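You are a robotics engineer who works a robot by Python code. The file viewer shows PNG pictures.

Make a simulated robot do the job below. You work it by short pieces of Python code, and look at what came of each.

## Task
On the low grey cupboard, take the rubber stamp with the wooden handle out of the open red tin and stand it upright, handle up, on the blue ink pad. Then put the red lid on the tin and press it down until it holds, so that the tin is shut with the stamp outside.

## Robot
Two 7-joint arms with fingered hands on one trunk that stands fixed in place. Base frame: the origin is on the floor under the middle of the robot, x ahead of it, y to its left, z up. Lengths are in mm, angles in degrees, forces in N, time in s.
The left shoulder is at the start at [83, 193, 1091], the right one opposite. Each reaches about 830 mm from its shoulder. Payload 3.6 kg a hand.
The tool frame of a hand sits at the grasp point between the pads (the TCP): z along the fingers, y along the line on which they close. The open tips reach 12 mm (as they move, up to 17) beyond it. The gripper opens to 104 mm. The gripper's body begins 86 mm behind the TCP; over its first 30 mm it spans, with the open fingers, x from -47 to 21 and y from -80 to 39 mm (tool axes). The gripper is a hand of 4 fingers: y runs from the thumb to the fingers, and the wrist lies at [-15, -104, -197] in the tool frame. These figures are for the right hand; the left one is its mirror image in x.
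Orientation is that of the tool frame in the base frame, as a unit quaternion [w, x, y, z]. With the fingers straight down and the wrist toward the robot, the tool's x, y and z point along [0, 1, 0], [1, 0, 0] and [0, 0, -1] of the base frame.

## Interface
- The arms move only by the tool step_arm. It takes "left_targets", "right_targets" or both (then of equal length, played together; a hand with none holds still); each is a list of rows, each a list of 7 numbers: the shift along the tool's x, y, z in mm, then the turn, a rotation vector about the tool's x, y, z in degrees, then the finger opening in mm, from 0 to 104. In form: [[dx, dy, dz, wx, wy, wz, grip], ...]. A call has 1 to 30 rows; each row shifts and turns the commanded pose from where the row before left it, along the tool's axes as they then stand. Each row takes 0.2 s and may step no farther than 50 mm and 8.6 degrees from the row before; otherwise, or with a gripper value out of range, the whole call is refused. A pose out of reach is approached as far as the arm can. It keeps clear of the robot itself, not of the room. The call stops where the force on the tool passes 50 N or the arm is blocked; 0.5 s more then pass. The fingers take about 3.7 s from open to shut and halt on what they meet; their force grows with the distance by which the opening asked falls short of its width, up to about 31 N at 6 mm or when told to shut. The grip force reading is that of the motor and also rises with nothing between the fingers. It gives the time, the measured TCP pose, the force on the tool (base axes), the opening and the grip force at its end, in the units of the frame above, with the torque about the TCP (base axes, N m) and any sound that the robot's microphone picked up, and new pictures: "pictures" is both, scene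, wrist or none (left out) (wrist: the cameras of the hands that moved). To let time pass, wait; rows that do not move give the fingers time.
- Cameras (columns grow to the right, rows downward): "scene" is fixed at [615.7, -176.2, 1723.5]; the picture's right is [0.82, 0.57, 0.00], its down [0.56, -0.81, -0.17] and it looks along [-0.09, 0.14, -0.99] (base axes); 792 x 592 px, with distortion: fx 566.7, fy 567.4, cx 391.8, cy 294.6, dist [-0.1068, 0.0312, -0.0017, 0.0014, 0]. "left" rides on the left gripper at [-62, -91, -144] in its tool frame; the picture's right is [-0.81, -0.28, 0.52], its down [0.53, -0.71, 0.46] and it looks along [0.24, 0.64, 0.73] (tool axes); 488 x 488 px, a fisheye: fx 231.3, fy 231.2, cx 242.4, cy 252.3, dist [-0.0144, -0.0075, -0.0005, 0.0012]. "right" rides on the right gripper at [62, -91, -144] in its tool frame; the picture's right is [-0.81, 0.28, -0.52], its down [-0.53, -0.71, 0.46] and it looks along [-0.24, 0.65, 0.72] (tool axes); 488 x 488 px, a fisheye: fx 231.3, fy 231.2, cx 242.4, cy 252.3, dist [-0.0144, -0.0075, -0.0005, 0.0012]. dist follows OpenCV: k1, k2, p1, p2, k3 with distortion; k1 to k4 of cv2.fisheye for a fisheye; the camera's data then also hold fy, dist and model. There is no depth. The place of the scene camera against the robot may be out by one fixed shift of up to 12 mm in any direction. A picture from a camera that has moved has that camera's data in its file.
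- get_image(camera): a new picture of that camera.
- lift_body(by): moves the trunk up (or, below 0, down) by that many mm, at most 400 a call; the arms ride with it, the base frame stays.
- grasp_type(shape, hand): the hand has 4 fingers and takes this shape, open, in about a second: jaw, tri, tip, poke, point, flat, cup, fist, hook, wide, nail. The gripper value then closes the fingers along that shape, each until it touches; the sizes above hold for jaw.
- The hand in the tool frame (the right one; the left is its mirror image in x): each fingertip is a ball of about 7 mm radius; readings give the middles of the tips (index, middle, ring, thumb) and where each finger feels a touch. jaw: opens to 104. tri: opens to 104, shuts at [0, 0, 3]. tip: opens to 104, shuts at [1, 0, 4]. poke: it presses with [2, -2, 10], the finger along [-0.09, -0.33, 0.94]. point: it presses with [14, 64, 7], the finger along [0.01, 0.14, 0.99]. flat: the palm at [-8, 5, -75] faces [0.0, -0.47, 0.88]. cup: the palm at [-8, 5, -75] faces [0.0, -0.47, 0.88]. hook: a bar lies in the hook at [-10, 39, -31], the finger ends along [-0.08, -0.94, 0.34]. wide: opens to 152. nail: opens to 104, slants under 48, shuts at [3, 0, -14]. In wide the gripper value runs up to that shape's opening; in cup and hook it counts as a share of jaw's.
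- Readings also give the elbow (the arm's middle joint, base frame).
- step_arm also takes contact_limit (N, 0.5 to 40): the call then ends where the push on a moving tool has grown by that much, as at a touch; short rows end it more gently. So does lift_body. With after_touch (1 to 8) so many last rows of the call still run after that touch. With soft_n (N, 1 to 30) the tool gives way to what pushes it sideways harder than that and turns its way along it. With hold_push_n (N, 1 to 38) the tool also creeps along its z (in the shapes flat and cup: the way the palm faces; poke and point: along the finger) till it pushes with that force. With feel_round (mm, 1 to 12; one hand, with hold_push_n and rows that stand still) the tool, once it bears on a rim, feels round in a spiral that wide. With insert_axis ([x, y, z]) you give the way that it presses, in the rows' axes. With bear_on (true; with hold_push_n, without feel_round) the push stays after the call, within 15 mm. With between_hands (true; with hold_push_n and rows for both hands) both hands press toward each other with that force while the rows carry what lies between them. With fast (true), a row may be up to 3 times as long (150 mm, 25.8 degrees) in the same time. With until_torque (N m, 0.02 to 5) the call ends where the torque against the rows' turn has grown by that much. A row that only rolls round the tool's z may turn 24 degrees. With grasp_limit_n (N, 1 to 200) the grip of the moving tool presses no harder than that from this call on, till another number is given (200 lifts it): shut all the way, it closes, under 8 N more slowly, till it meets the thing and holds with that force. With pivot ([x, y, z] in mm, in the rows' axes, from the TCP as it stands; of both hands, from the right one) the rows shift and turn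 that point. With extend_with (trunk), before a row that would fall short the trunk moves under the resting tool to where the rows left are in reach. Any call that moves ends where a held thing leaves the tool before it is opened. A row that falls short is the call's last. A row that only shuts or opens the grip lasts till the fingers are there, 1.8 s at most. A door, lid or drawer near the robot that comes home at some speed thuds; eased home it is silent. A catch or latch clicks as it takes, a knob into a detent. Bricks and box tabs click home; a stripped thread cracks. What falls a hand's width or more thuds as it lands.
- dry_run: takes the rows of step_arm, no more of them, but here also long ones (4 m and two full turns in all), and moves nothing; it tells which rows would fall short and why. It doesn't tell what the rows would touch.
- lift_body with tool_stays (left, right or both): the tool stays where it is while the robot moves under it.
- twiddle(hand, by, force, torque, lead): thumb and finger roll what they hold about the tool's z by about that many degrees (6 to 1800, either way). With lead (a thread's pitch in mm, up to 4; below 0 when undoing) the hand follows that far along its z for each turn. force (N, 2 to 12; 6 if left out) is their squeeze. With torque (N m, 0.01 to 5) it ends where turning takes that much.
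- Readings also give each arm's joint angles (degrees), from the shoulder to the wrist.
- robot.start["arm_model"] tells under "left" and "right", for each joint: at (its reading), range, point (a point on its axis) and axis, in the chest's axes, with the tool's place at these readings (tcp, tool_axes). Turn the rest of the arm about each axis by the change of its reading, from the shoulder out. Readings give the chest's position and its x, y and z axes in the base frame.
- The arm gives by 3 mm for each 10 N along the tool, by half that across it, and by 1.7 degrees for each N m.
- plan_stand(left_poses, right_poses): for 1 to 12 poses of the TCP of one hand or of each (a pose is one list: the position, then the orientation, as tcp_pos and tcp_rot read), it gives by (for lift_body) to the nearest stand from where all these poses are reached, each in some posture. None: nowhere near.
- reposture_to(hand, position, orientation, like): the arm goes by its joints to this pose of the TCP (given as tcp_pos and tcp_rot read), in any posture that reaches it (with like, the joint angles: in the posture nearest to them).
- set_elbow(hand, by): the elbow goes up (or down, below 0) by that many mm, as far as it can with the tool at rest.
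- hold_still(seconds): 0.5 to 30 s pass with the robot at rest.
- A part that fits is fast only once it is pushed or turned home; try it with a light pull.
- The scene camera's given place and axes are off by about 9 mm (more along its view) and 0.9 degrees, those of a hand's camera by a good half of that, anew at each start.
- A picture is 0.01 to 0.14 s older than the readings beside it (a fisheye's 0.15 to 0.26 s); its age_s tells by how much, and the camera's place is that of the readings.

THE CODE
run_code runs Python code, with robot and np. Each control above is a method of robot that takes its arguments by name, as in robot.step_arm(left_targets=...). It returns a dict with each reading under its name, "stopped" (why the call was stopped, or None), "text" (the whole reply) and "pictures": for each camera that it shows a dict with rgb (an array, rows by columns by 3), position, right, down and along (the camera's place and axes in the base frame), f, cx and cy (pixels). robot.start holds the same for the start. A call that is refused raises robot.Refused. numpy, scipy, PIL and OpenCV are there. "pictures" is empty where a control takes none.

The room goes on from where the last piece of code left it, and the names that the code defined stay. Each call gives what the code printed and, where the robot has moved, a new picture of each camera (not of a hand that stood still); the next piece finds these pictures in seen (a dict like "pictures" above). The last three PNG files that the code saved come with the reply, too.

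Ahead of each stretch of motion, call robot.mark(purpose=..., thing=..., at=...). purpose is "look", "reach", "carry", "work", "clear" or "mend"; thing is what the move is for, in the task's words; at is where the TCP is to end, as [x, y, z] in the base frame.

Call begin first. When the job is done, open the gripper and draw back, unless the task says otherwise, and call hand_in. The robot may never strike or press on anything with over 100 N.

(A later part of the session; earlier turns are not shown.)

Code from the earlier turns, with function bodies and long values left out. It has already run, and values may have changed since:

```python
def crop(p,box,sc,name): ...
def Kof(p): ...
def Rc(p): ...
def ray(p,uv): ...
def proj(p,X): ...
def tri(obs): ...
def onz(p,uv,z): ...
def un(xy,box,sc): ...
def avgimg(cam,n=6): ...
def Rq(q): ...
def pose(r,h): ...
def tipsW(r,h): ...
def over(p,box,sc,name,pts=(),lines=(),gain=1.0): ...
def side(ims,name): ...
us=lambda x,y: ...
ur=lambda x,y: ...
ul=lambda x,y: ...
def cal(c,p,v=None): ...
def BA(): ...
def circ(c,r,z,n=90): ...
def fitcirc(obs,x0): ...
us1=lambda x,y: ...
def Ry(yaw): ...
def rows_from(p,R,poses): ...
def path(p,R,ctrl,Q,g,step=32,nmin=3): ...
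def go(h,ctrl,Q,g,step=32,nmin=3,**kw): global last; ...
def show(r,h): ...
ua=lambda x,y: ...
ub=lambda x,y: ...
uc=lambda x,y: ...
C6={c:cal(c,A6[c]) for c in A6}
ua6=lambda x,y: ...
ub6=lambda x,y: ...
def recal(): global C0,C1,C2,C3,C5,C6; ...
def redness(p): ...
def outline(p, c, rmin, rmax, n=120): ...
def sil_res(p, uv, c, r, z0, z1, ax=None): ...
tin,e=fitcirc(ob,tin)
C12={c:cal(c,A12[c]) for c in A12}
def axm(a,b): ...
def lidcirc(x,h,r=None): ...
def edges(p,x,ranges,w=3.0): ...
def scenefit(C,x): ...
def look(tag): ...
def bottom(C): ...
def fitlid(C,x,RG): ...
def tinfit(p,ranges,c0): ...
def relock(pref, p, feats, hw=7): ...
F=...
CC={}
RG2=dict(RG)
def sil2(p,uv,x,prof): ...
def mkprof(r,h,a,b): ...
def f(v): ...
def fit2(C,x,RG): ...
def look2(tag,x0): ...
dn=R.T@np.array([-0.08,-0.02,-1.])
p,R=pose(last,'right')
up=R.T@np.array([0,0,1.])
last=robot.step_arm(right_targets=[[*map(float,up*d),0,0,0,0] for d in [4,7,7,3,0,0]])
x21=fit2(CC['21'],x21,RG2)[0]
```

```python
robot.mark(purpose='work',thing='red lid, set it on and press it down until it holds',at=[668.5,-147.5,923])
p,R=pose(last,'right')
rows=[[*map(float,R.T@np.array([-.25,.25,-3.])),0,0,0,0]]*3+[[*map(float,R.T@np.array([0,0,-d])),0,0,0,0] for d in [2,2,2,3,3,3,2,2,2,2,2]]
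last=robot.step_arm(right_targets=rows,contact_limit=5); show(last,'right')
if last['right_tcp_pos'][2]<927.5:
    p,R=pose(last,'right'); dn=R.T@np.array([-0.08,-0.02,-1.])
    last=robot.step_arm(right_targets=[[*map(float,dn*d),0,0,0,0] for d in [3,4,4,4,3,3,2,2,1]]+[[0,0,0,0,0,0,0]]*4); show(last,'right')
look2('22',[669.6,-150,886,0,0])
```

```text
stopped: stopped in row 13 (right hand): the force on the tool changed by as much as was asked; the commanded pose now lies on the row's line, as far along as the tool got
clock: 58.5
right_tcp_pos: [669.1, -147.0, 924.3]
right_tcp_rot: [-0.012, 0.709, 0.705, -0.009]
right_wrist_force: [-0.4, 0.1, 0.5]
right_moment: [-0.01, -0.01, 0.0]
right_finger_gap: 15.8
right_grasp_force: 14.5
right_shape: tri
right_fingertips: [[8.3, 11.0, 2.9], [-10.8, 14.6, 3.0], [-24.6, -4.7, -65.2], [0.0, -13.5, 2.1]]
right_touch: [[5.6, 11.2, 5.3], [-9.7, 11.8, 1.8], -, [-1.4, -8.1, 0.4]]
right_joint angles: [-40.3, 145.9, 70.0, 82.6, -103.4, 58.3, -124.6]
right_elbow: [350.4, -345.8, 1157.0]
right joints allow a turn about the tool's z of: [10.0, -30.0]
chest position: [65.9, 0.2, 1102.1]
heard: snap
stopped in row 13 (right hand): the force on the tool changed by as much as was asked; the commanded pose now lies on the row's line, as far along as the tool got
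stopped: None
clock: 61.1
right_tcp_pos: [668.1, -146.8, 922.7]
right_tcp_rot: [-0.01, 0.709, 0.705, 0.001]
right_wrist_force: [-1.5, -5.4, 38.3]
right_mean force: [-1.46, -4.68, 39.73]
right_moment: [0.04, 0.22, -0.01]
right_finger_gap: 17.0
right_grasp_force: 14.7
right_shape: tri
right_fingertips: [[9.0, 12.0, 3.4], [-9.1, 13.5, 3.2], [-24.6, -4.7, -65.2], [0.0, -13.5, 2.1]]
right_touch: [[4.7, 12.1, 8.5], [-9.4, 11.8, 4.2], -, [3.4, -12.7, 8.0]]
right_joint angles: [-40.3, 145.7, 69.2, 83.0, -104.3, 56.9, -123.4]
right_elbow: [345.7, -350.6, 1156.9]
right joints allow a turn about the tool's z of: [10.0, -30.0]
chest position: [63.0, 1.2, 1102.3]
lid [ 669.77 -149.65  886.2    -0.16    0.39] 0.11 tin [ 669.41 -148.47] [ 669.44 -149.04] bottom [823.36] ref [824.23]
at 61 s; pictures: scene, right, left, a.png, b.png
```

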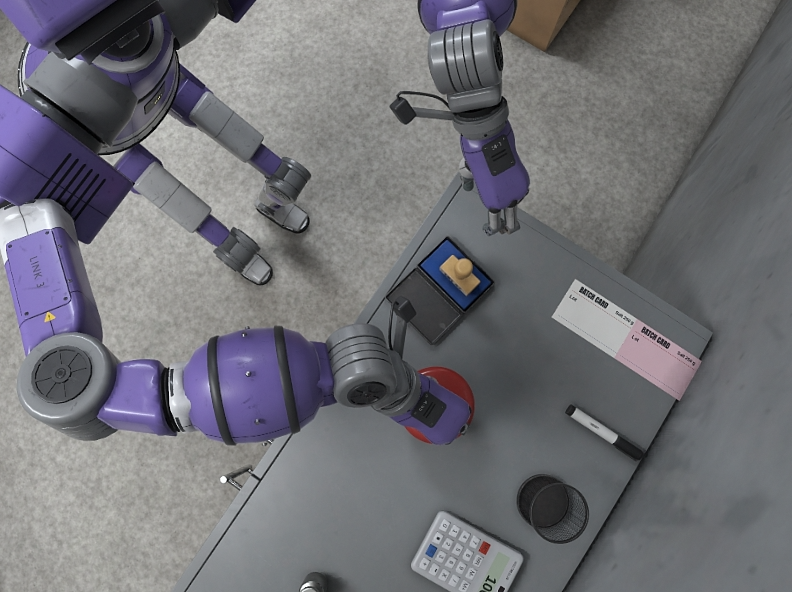

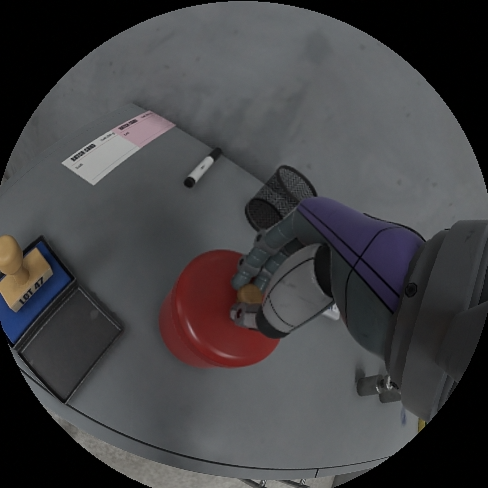

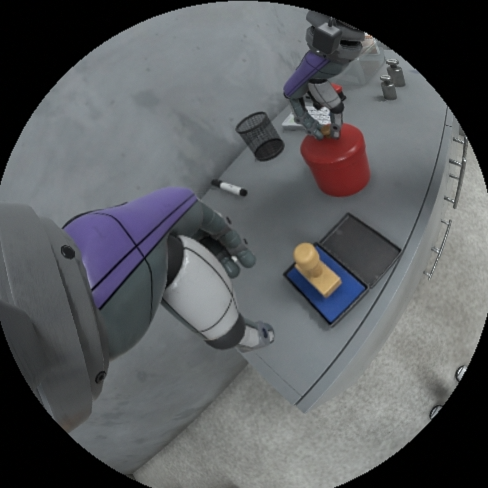

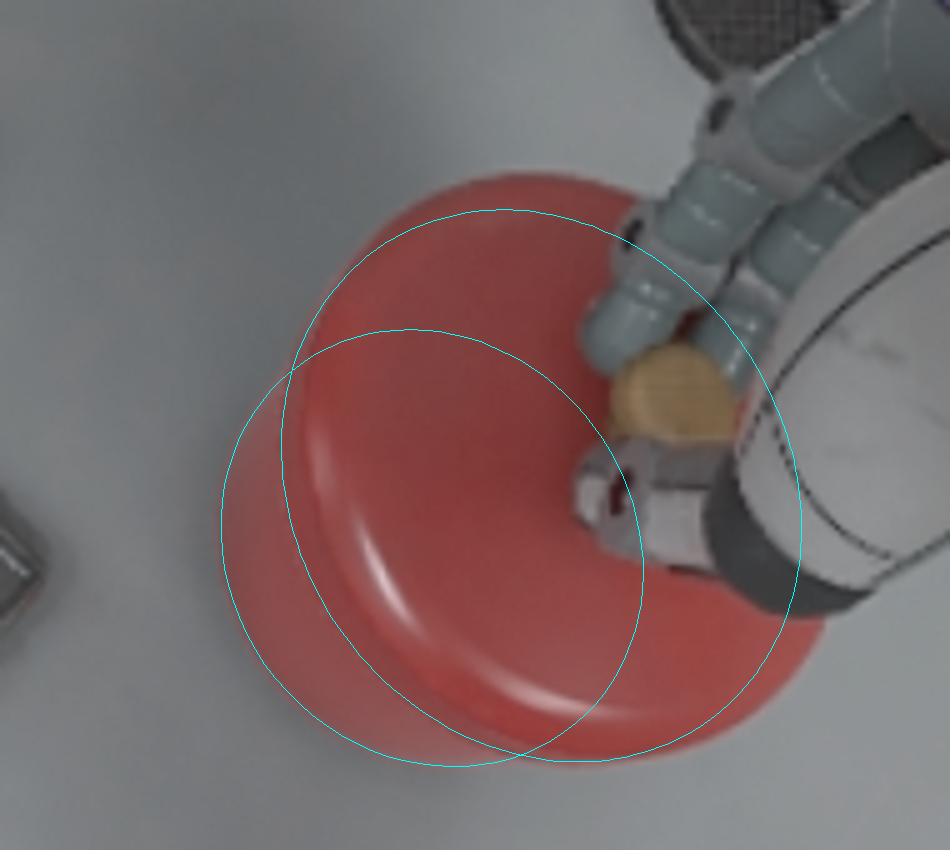

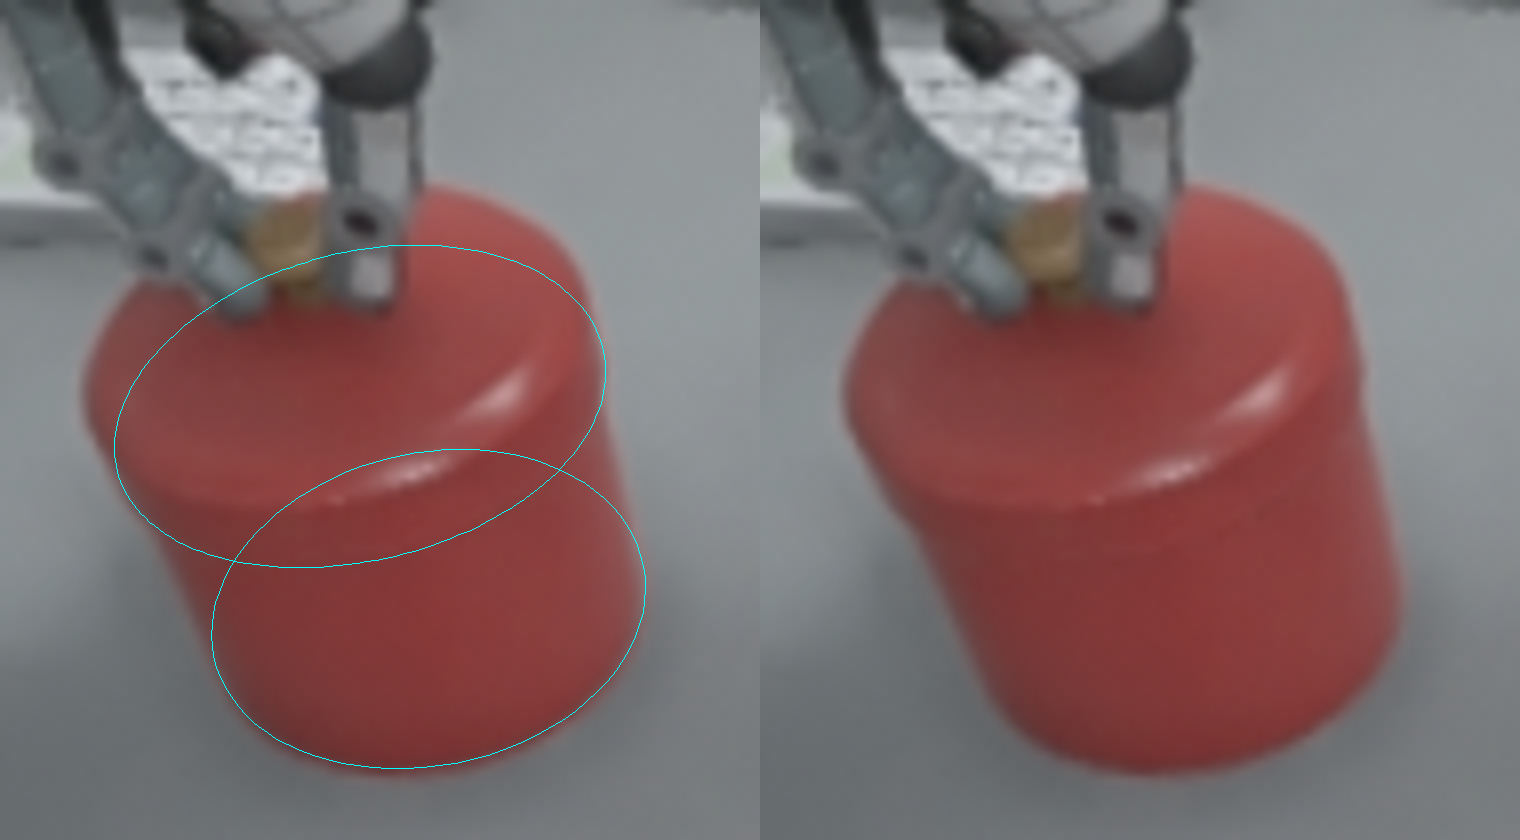

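```python
robot.mark(purpose='work',thing='red lid, check with a light pull that it holds',at=[669,-147,925])
last=robot.step_arm(right_targets=[[*map(float,-dn*d),0,0,0,0] for d in [4,6,6,4,3,1.3]]+[[0,0,0,0,0,0,0]]*3); show(last,'right')
up=R.T@np.array([0,0,1.]); tot=0
while 'pop' not in last['text'] and last['right_mean force'][2]>-0.9 and tot<4:
    fz=last['right_mean force'][2]; d=float(np.clip((fz+0.9)/2.5,0.25,0.9)); tot+=d
    last=robot.step_arm(right_targets=[[*map(float,up*d),0,0,0,0]]+[[0,0,0,0,0,0,0]]*4)
    print(round(tot,2),last['right_mean force'],last['right_tcp_pos'],[l for l in last['text'].split('\n') if 'heard' in l])
look2('23',[669.6,-150,886.5,0,0])
```

```text
stopped: None
clock: 63.0
right_tcp_pos: [668.2, -147.1, 923.2]
right_tcp_rot: [-0.012, 0.708, 0.706, -0.008]
right_wrist_force: [-0.5, 0.2, 2.7]
right_mean force: [-0.63, -0.08, 2.75]
right_moment: [0.02, -0.09, -0.03]
right_finger_gap: 16.1
right_grasp_force: 13.9
right_shape: tri
right_fingertips: [[9.0, 12.0, 3.4], [-9.1, 14.4, 2.7], [-24.6, -4.7, -65.2], [0.8, -12.9, 1.8]]
right_touch: [[5.1, 12.2, 5.6], [-9.6, 12.0, 3.0], -, [-0.1, -8.7, -0.1]]
right_joint angles: [-39.4, 146.0, 68.6, 82.9, -103.0, 57.5, -124.1]
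right_elbow: [349.8, -342.8, 1161.6]
right joints allow a turn about the tool's z of: [10.0, -30.0]
chest position: [66.3, -0.7, 1100.1]
0.9 [-0.66, -0.29, 1.61] [669.1, -146.3, 923.2] []
1.8 [-0.37, -0.01, 0.22] [669.0, -146.3, 923.3] []
2.25 [-0.33, -0.18, 0.37] [669.0, -146.3, 923.3] []
2.76 [-0.18, 0.03, 0.58] [669.9, -146.3, 925.6] ['heard: pop']
lid [ 669.49 -149.7   887.58    0.      0.87] 0.11 tin [ 669.38 -148.6 ] [ 669.54 -148.93] bottom [823.45] ref [824.23]
at 67 s; pictures: scene, a.png, b.png
```

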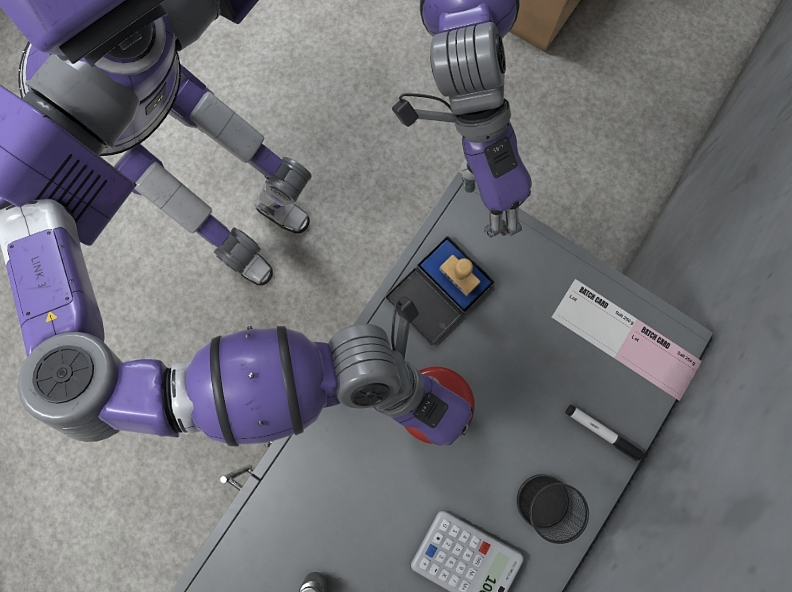

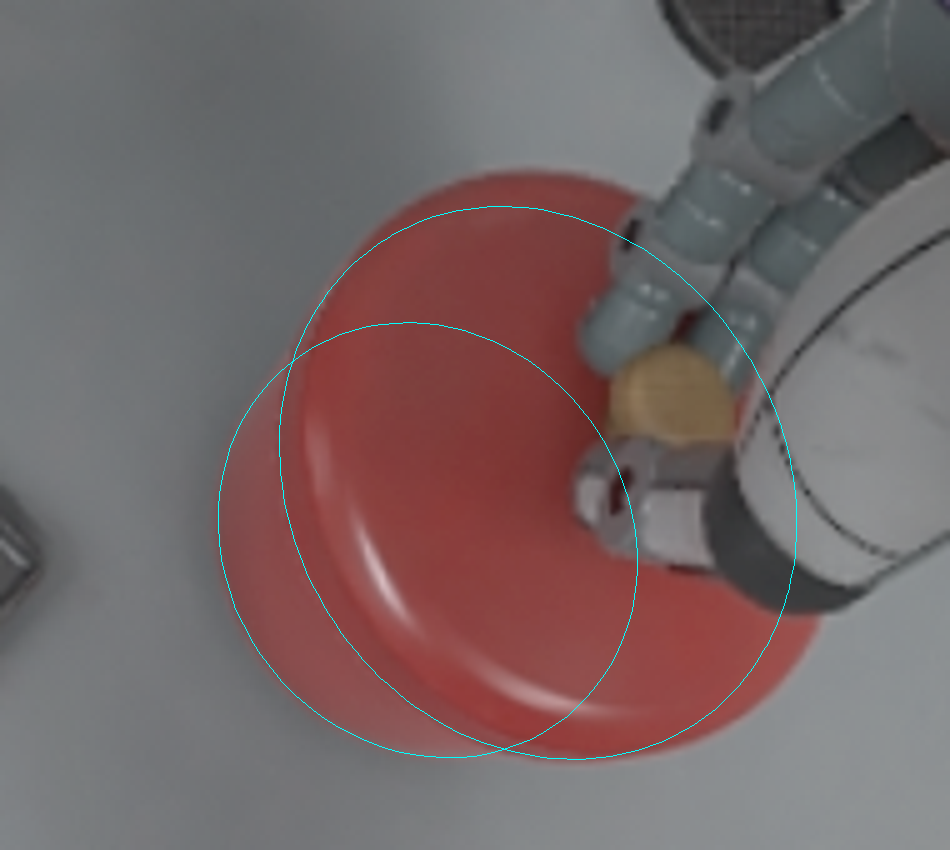

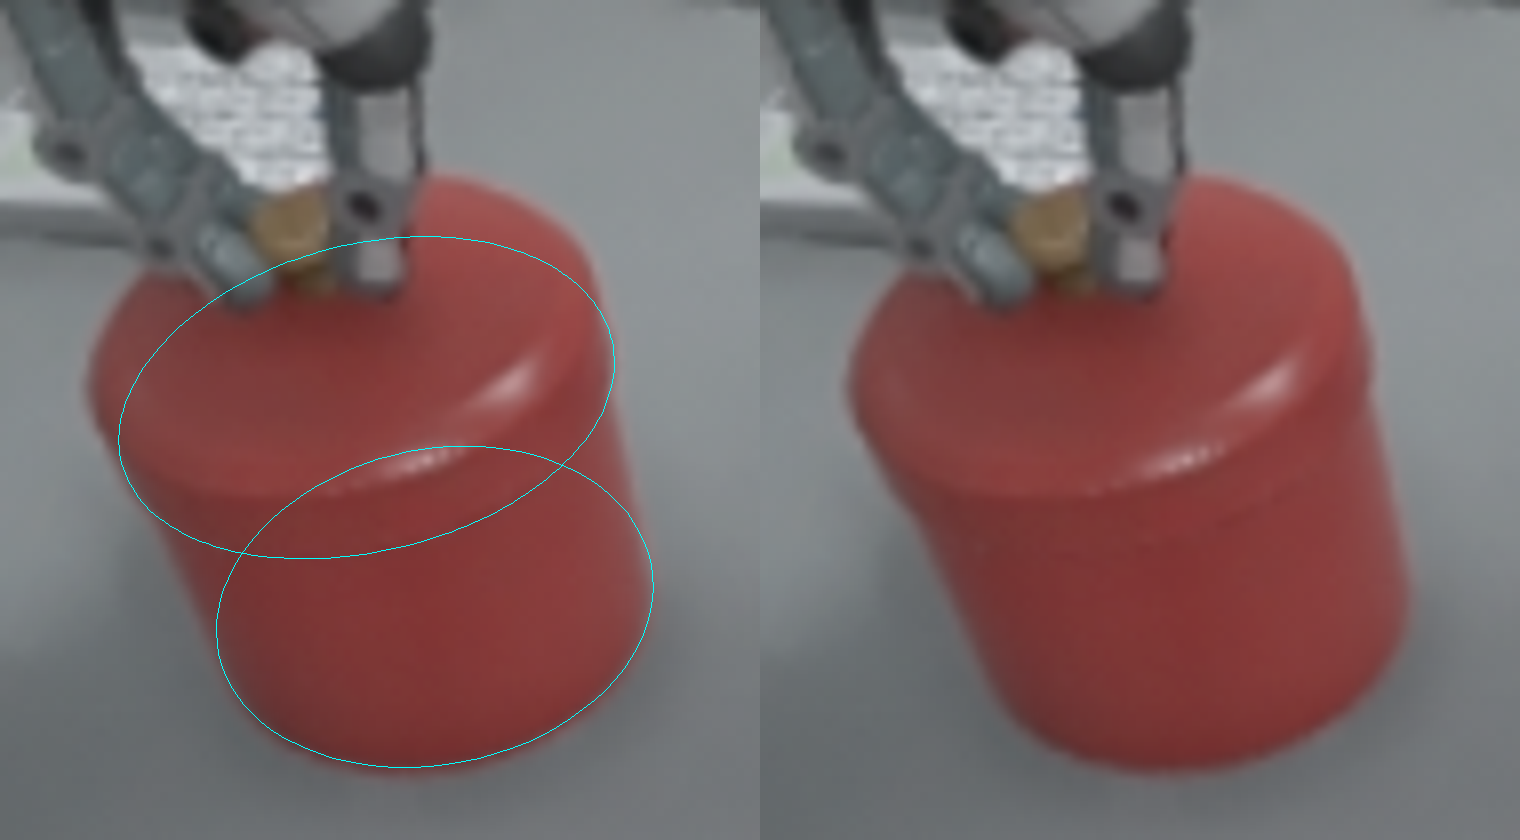

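```python
robot.mark(purpose='mend',thing='red lid, lift it clear to press it home again',at=[669.3,-146.5,948])
p,R=pose(last,'right'); up=R.T@np.array([0,0,1.])
last=robot.step_arm(right_targets=[[*map(float,up*d),0,0,0,0] for d in [4,8,8,3,0,0,0]]); show(last,'right')
look2('24',[669.6,-150,last['right_tcp_pos'][2]-37.5,0,1])
x24=fit2(CC['24'],np.array([669.6,-150,last['right_tcp_pos'][2]-37.5,0,1]),RG2)[0]; x24=fit2(CC['24'],x24,RG2)[0];print(x24)
```

```text
stopped: None
clock: 68.9
right_tcp_pos: [670.1, -147.4, 946.6]
right_tcp_rot: [-0.013, 0.709, 0.705, -0.01]
right_wrist_force: [0.7, 0.2, -0.2]
right_mean force: [-0.05, 0.15, -0.53]
right_moment: [0.0, -0.03, -0.01]
right_finger_gap: 15.4
right_grasp_force: 13.6
right_shape: tri
right_fingertips: [[9.0, 12.0, 3.4], [-9.1, 14.4, 2.7], [-24.6, -4.7, -65.2], [1.6, -12.0, 2.2]]
right_touch: [[5.5, 10.9, 3.7], [-9.6, 12.5, 3.6], -, [0.0, -7.8, 1.1]]
right_joint angles: [-38.0, 146.1, 70.6, 81.7, -100.8, 60.2, -126.7]
right_elbow: [343.8, -345.3, 1166.7]
right joints allow a turn about the tool's z of: [10.0, -30.0]
chest position: [66.7, -0.7, 1099.8]
lid [ 670.31 -150.56  910.25    0.17    1.97] 0.08 tin [ 669.39 -148.61] [ 669.7  -149.37] bottom [823.4] ref [824.23]
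[ 670.42 -150.6   910.05   -0.84    0.77]
at 69 s; pictures: scene, right, a.png, b.png
```

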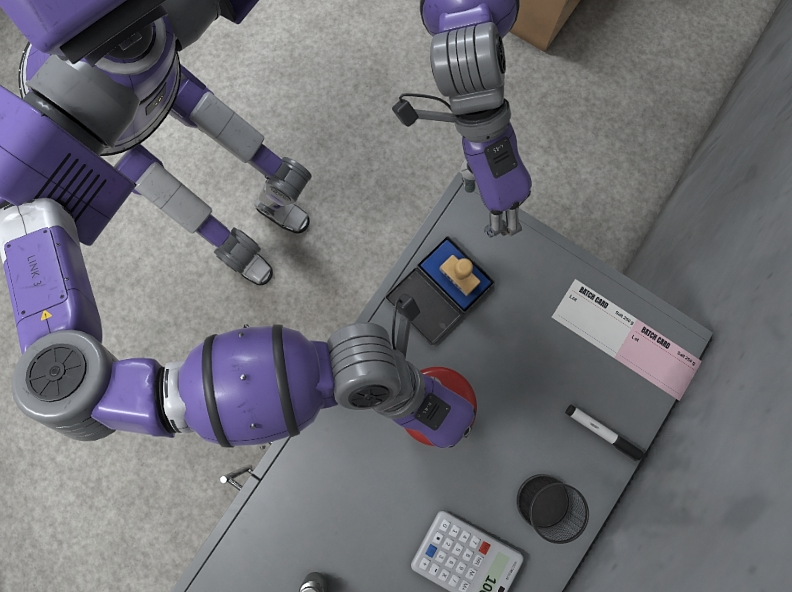

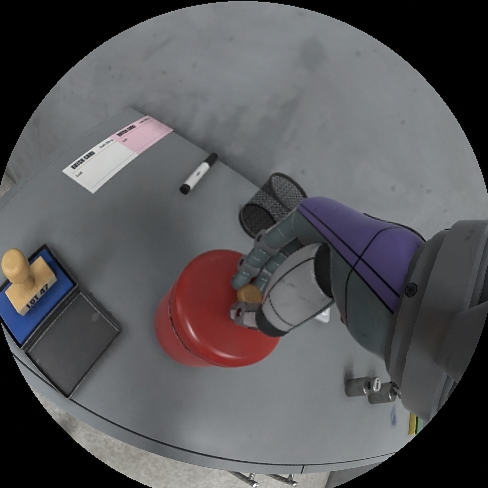

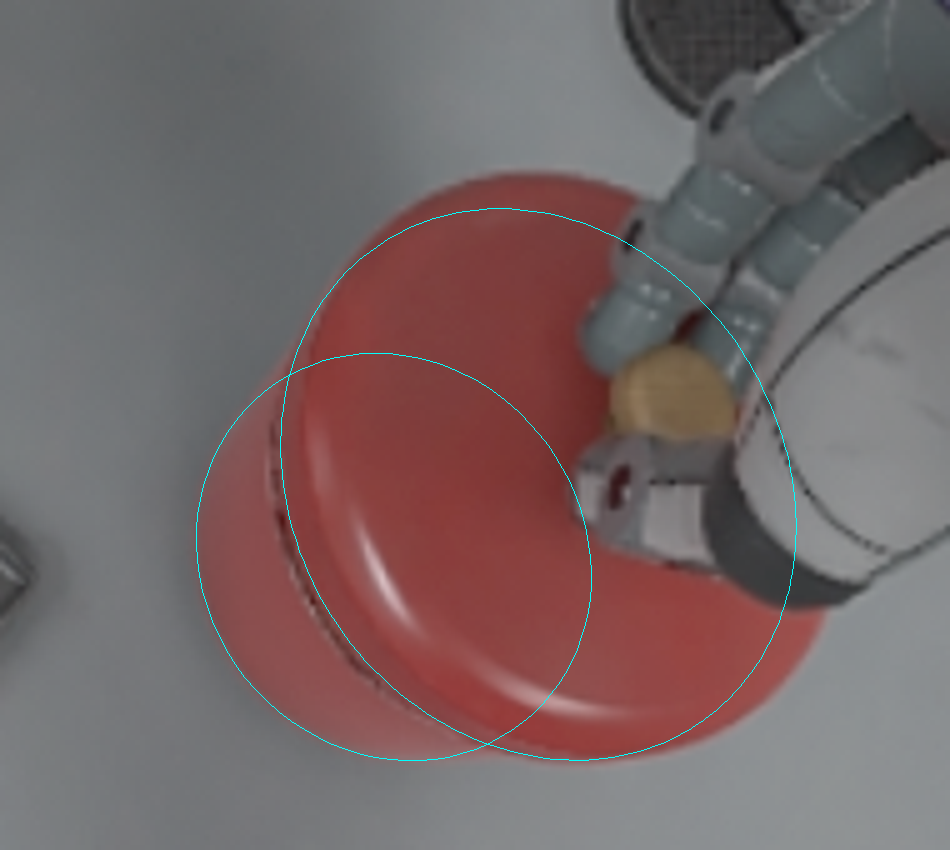

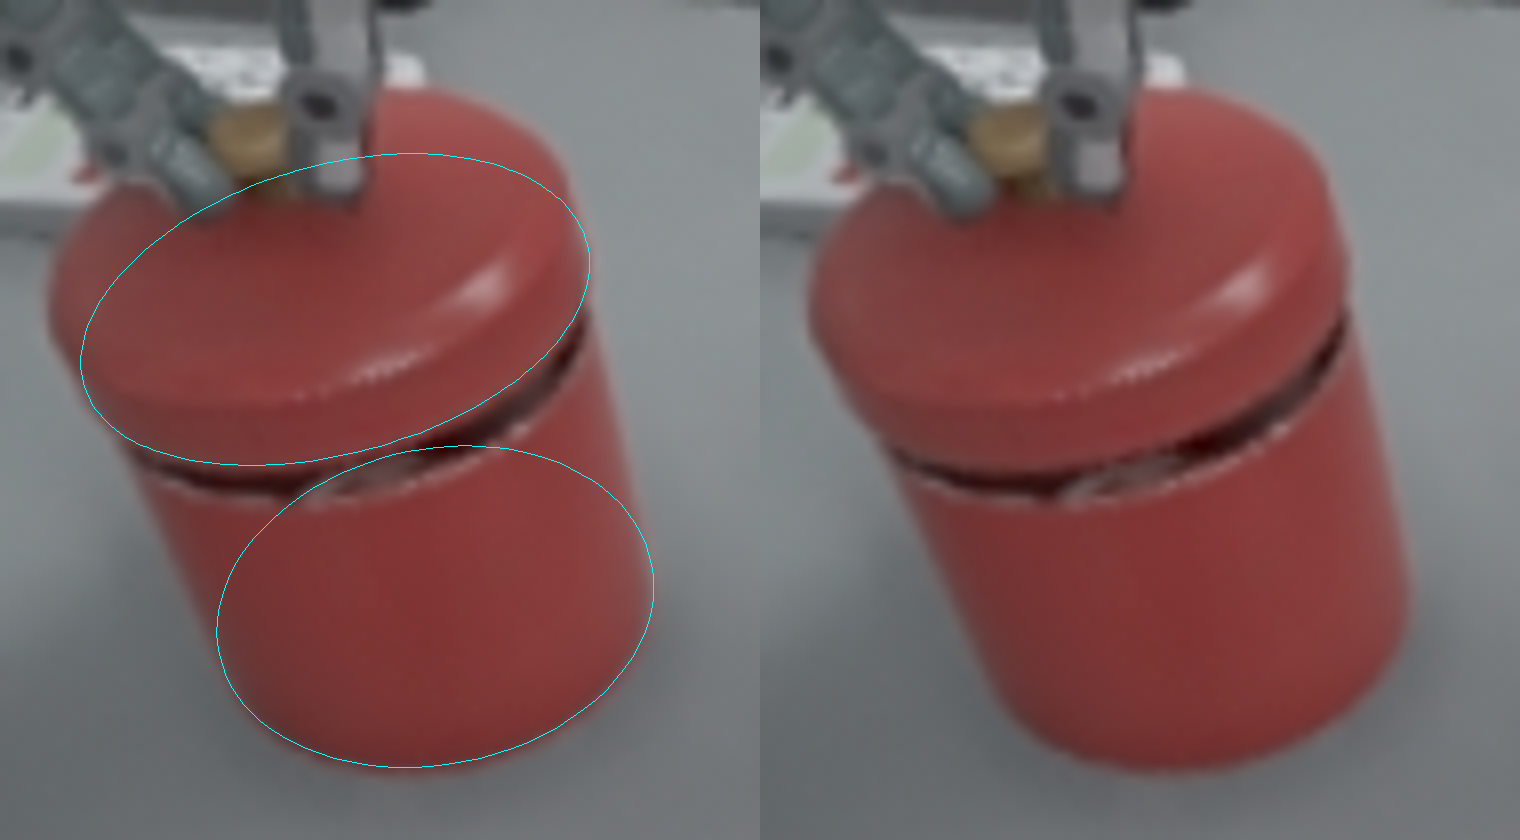

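```python
robot.mark(purpose='work',thing='red lid, set it on and press it down until it holds',at=[669.2,-146.7,923])
p,R=pose(last,'right')
rows=[[*map(float,R.T@np.array([-.38,.4,-3.])),0,0,0,0]]*2+[[*map(float,R.T@np.array([0,0,-d])),0,0,0,0] for d in [2,2,2,3,3,3,2,1.5,1.5,1.5,1.5,1.5]]
last=robot.step_arm(right_targets=rows,contact_limit=4); show(last,'right')
if last['right_tcp_pos'][2]<927.5:
    p,R=pose(last,'right'); dn=R.T@np.array([-0.08,-0.02,-1.])
    last=robot.step_arm(right_targets=[[*map(float,dn*d),0,0,0,0] for d in [3,4,4,3,2]]+[[0,0,0,0,0,0,0]]*3); show(last,'right')
look2('25',[669.6,-150,886,0,0])
```

```text
stopped: stopped in row 12 (right hand): the force on the tool changed by as much as was asked; the commanded pose now lies on the row's line, as far along as the tool got
clock: 71.9
right_tcp_pos: [667.8, -147.0, 923.1]
right_tcp_rot: [-0.013, 0.709, 0.705, -0.009]
right_wrist_force: [-0.5, 0.5, -0.4]
right_moment: [-0.01, -0.03, 0.0]
right_finger_gap: 16.2
right_grasp_force: 14.1
right_shape: tri
right_fingertips: [[8.0, 12.0, 3.1], [-9.1, 14.4, 2.7], [-24.6, -4.7, -65.2], [-0.5, -13.3, 2.0]]
right_touch: [[4.4, 10.3, 4.7], [-9.3, 12.1, 2.2], -, [-0.6, -8.1, 0.4]]
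right_joint angles: [-39.5, 146.2, 68.8, 82.7, -102.8, 57.8, -124.3]
right_elbow: [350.3, -345.6, 1162.3]
right joints allow a turn about the tool's z of: [10.0, -30.0]
chest position: [66.7, -0.7, 1099.7]
heard: snap
stopped in row 12 (right hand): the force on the tool changed by as much as was asked; the commanded pose now lies on the row's line, as far along as the tool got
stopped: None
clock: 73.5
right_tcp_pos: [667.8, -147.0, 922.7]
right_tcp_rot: [-0.01, 0.708, 0.707, -0.003]
right_wrist_force: [1.5, -1.5, 20.4]
right_mean force: [1.11, -1.2, 21.37]
right_moment: [0.05, -0.02, 0.01]
right_finger_gap: 16.7
right_grasp_force: 14.1
right_shape: tri
right_fingertips: [[8.0, 12.0, 3.1], [-9.7, 14.3, 3.3], [-24.6, -4.7, -65.2], [-0.5, -13.3, 2.0]]
right_touch: [[5.4, 11.7, 7.0], [-10.2, 12.0, 3.1], -, [0.7, -11.8, 5.4]]
right_joint angles: [-39.5, 145.8, 68.3, 83.3, -103.6, 56.7, -123.4]
right_elbow: [347.7, -343.3, 1163.3]
right joints allow a turn about the tool's z of: [10.0, -30.0]
chest position: [65.0, -0.4, 1102.0]
lid [ 669.57 -149.38  886.32   -0.09    0.56] 0.11 tin [ 669.36 -148.37] [ 669.24 -148.8 ] bottom [823.25] ref [824.23]
at 74 s; pictures: scene, right, a.png, b.png
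```

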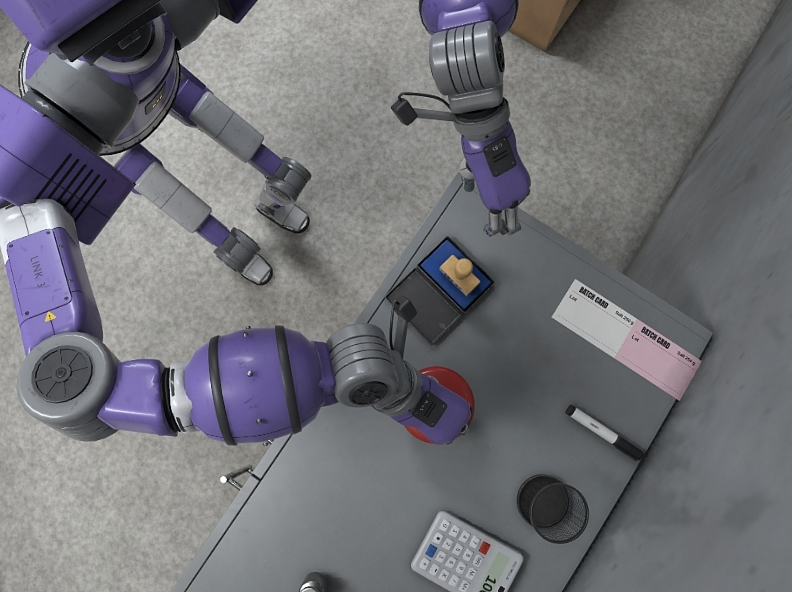

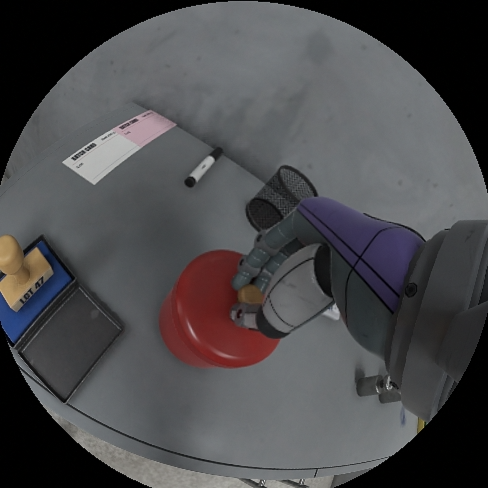

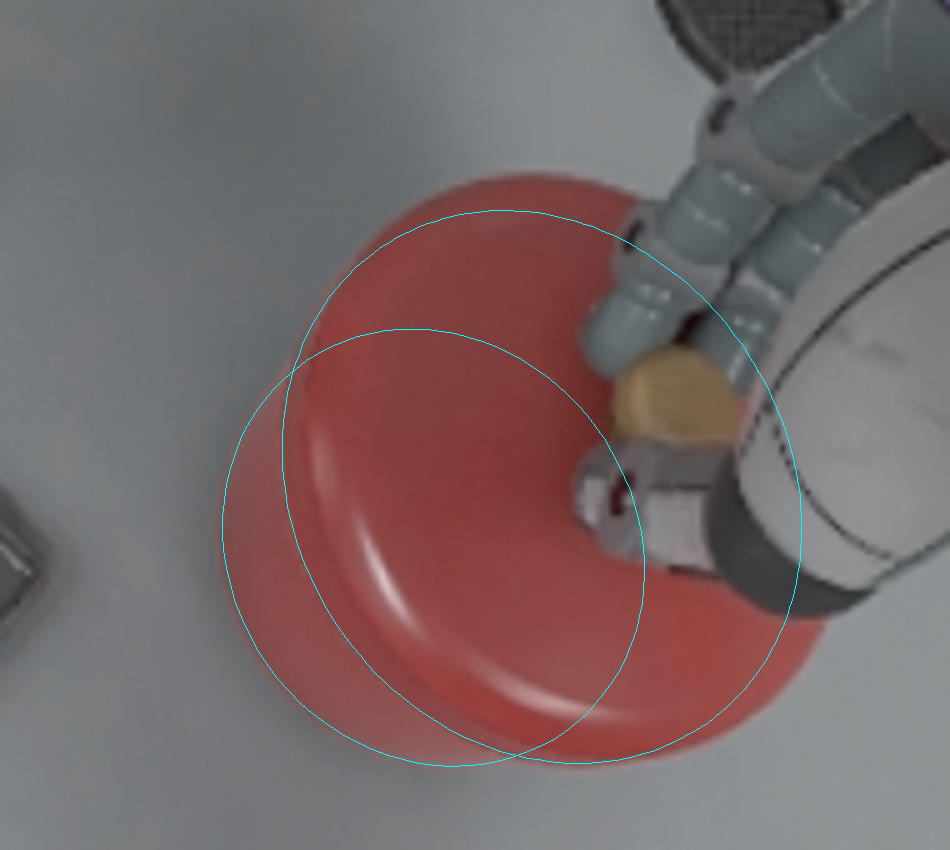

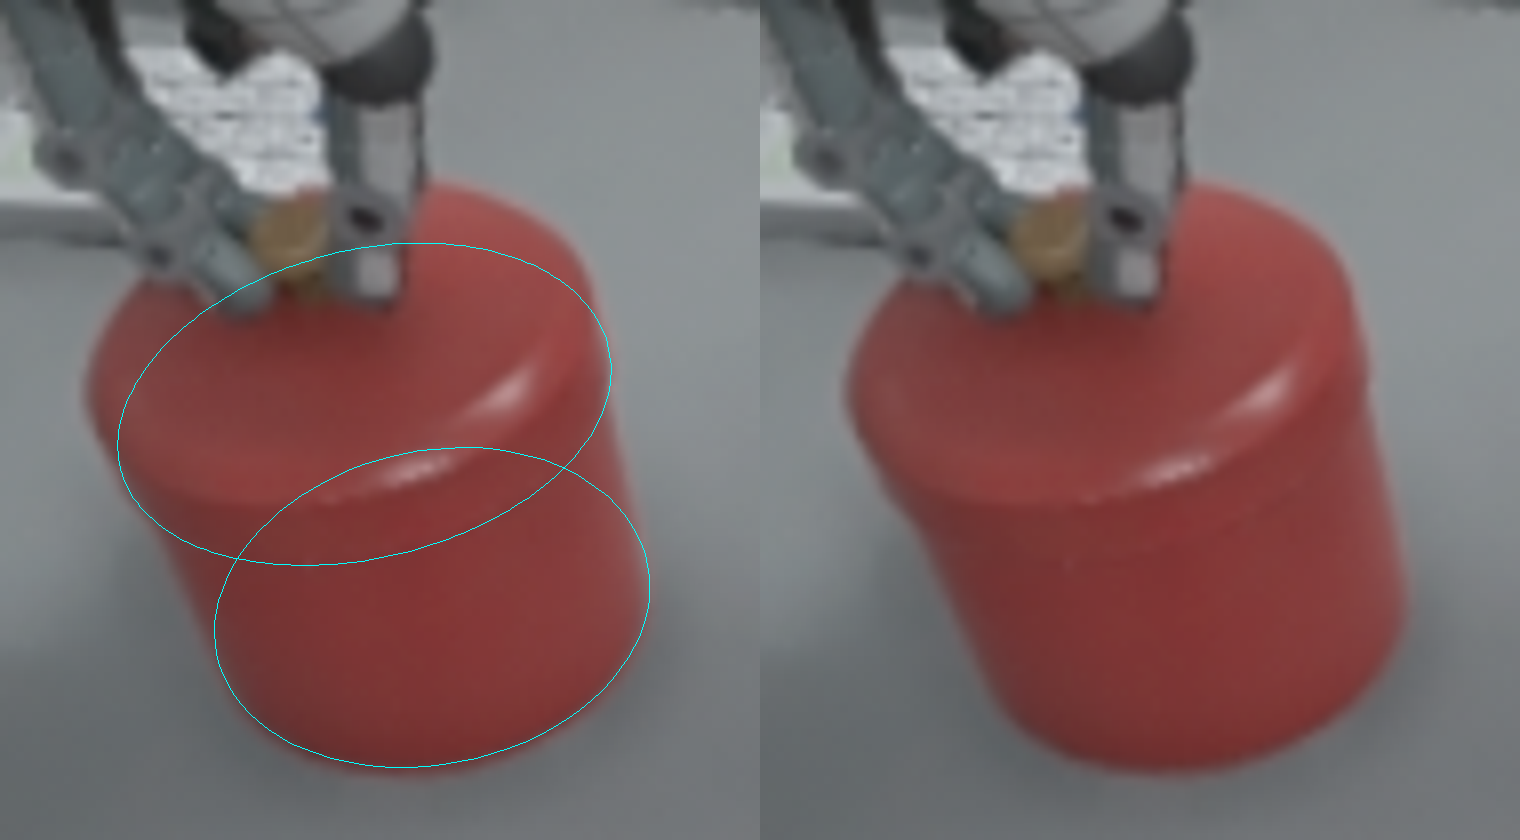

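```python
robot.mark(purpose='clear',thing='red lid',at=[590,-250,1030])
last=robot.step_arm(right_targets=[[*map(float,-dn*d),0,0,0,0] for d in [4,4,3]]+[[0,0,0,0,0,0,46]]); show(last,'right')
if 'pop' not in last['text'] and last['right_finger_gap']>38:
    p,R=pose(last,'right')
    go('right',[[p[0],p[1],985],[p[0],p[1],1020],[590,-250,1030]],Ry(0),60,step=32); show(last,'right')
A={c:avgimg(c,5) for c in ['scene','right','left']};C={c:cal(c,A[c]) for c in A}
C['left']=relock(C12['left'],C['left'],F[:8]+F[13:])[0]
xs=np.array([669.57,-149.38,886.3,0,0])
over(C['left'],(270,105,420,335),5,'a.png',lines=[lidcirc(xs,0),lidcirc(xs,42.5,9.5)],gain=1.3)
over(C['scene'],(370,225,520,455),5,'b.png',gain=1.3)
```

```text
stopped: None
clock: 76.6
right_tcp_pos: [669.0, -145.4, 924.3]
right_tcp_rot: [-0.008, 0.708, 0.707, -0.005]
right_wrist_force: [2.3, -0.5, 7.4]
right_moment: [-0.07, -0.27, 0.03]
right_finger_gap: 47.5
right_grasp_force: 0.1
right_shape: tri
right_fingertips: [[8.0, 29.8, 4.3], [-7.6, 30.6, 4.5], [-25.6, -7.6, -56.0], [0.0, -30.8, 2.6]]
right_touch: [-, [-12.1, 28.6, 10.7], -, -]
right_joint angles: [-38.9, 146.0, 68.0, 83.4, -103.4, 57.0, -123.3]
right_elbow: [347.1, -344.2, 1163.1]
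right joints allow a turn about the tool's z of: [10.0, -30.0]
chest position: [66.6, -0.6, 1100.1]
stopped: None
clock: 78.9
right_tcp_pos: [591.6, -249.7, 1024.9]
right_tcp_rot: [-0.008, 0.708, 0.706, -0.006]
right_wrist_force: [-0.2, -0.4, -1.8]
right_moment: [0.02, -0.01, -0.02]
right_finger_gap: 59.4
right_grasp_force: 0.0
right_shape: tri
right_fingertips: [[9.1, 37.5, 3.1], [-8.9, 37.5, 4.4], [-25.6, -7.6, -56.0], [-0.6, -38.3, 2.6]]
right_joint angles: [-24.2, 124.6, 70.6, 99.1, -95.7, 68.4, -134.6]
right_elbow: [256.8, -433.4, 1188.4]
right joints allow a turn about the tool's z of: [70.0, -20.0]
chest position: [67.0, -0.7, 1100.1]
at 79 s; pictures: scene, right, a.png, b.png
```

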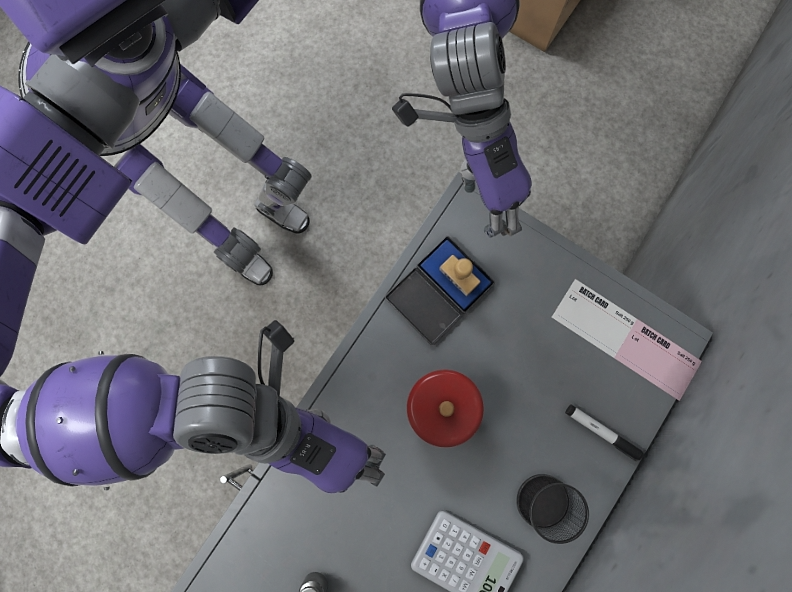

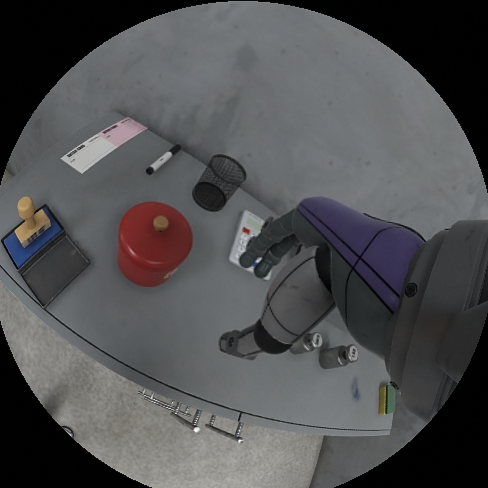

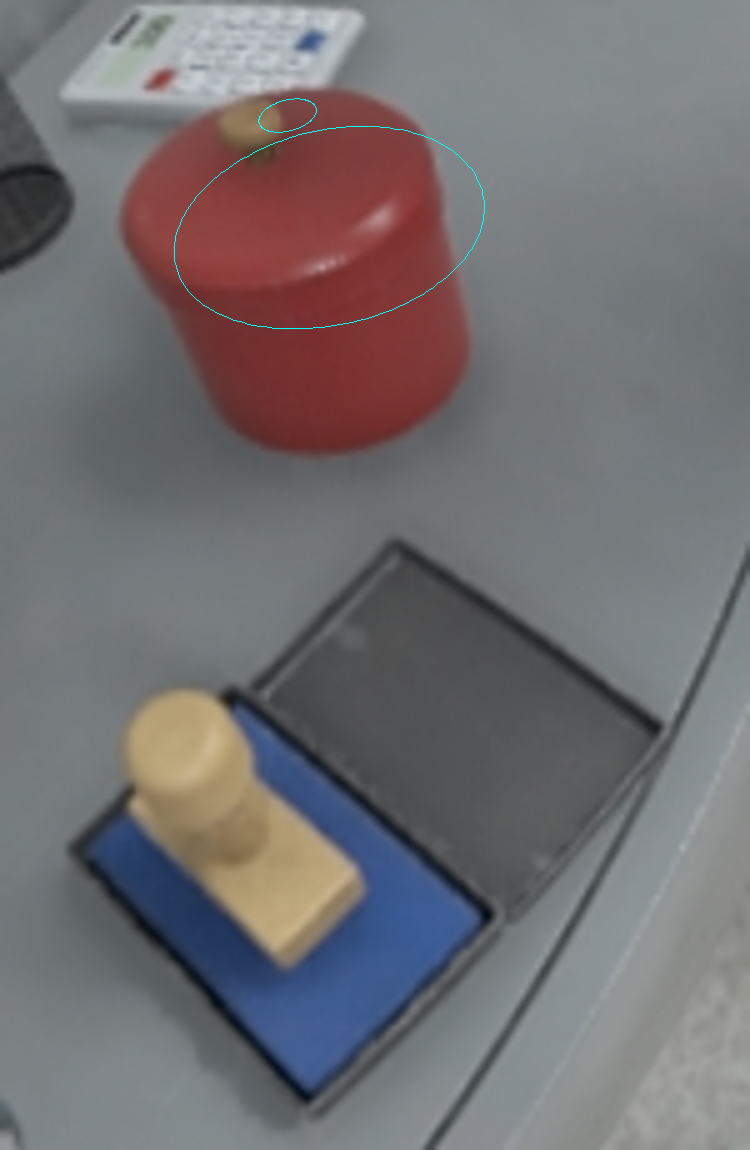

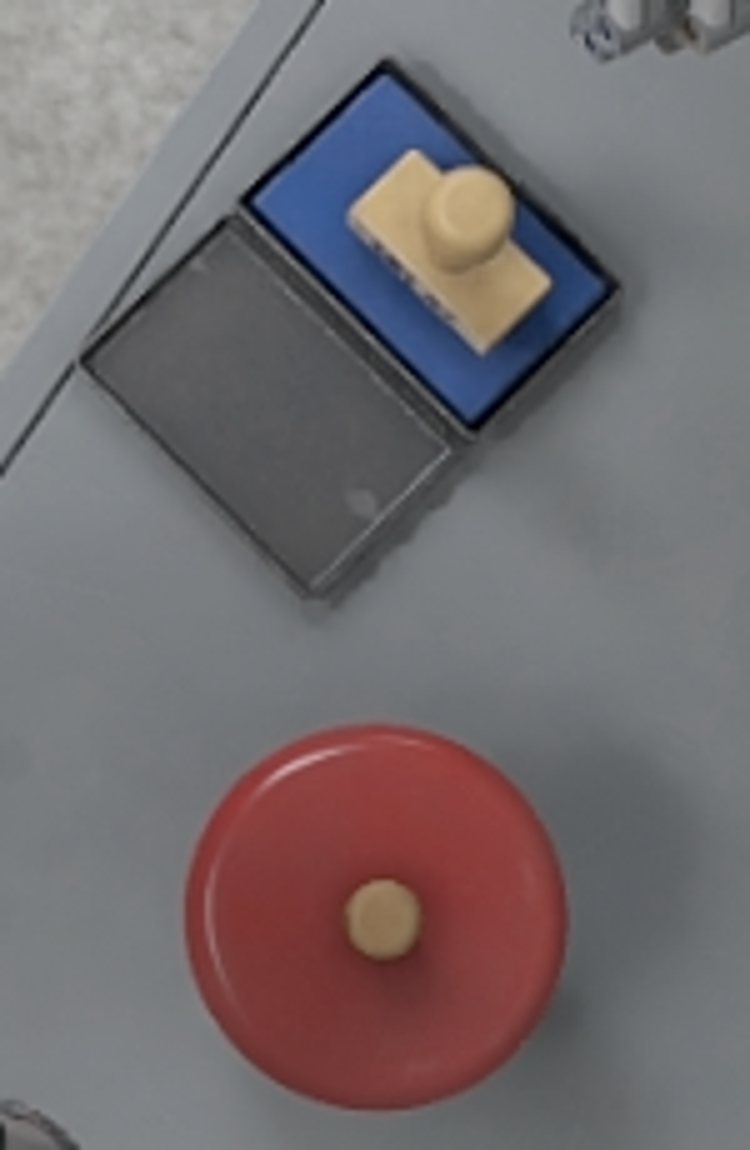

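```python
last=robot.hold_still(seconds=1.0); print([l for l in last['text'].split('\n') if 'heard' in l])
A={c:avgimg(c,5) for c in ['scene','right','left']};C={c:cal(c,A[c]) for c in A}
C['left']=relock(C12['left'],C['left'],F[:8]+F[13:])[0]
k=onz(C['scene'],un((384,919),(370,225),5),929);print(k)
RGf={'right':[(0,60,'g'),(175,360,'g')],'left':[(165,215,'g'),(285,350,'g')],'scene':[(0,360,'g')]}
xf,e=fit2(C,np.r_[k[:2],886.3,0,0],RGf);print(xf,e,tinfit(C['left'],[(0,185),(335,360)],xf))
# azimuth of the label's first letter, before and now
def az(p,uv,c):
    d=ray(p,uv);o=p['position'][:2]-c[:2];a=d[:2]@d[:2];b=o@d[:2];t=(-b-np.sqrt(b*b-a*(o@o-52.9**2)))/a;q=o+t*d[:2];return np.degrees(np.arctan2(q[1],q[0])),p['position'][2]+t*d[2]
a0,z0=az(C6['right'],un((597,850),(52,112),8),tin);print(a0,z0)
over(C['right'],(105,190,205,295),9,'a.png',pts=[[xf[0]+52.9*np.cos(np.radians(a0)),xf[1]+52.9*np.sin(np.radians(a0)),z0]],gain=1.4)
```

```text
[]
[ 682.42 -146.54  929.  ]
[ 682.83 -145.85  886.95   -0.16   -0.47] 0.11 [ 682.77 -145.52]
-119.72101960393194 860.0028288061415
at 80 s; pictures: scene, a.png
```

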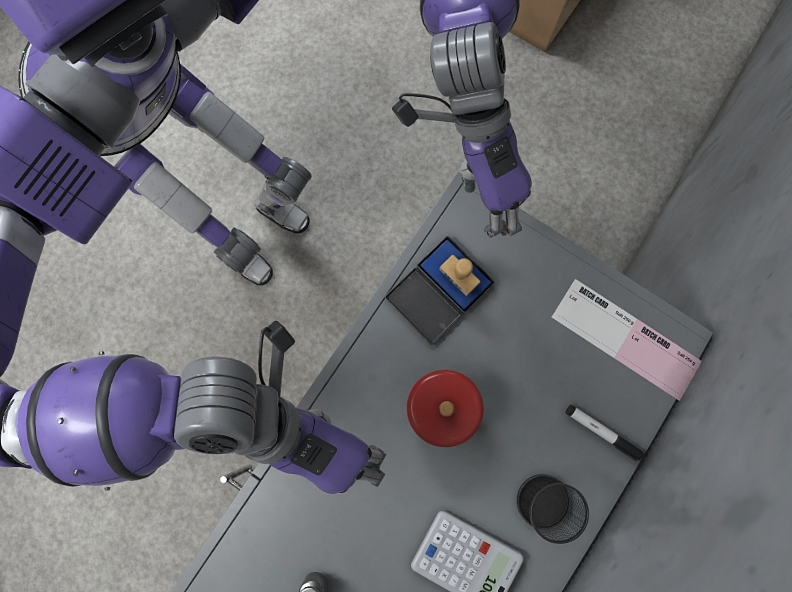

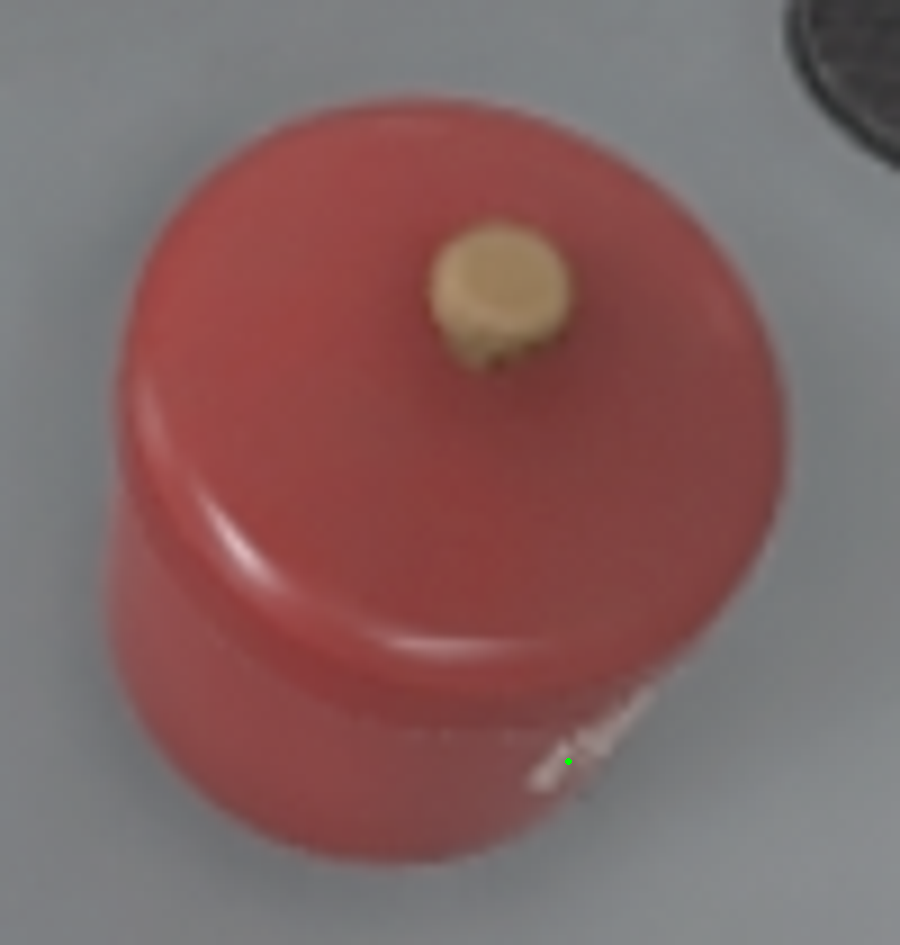

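Request:
hand_in()

```text
Handed in.
```

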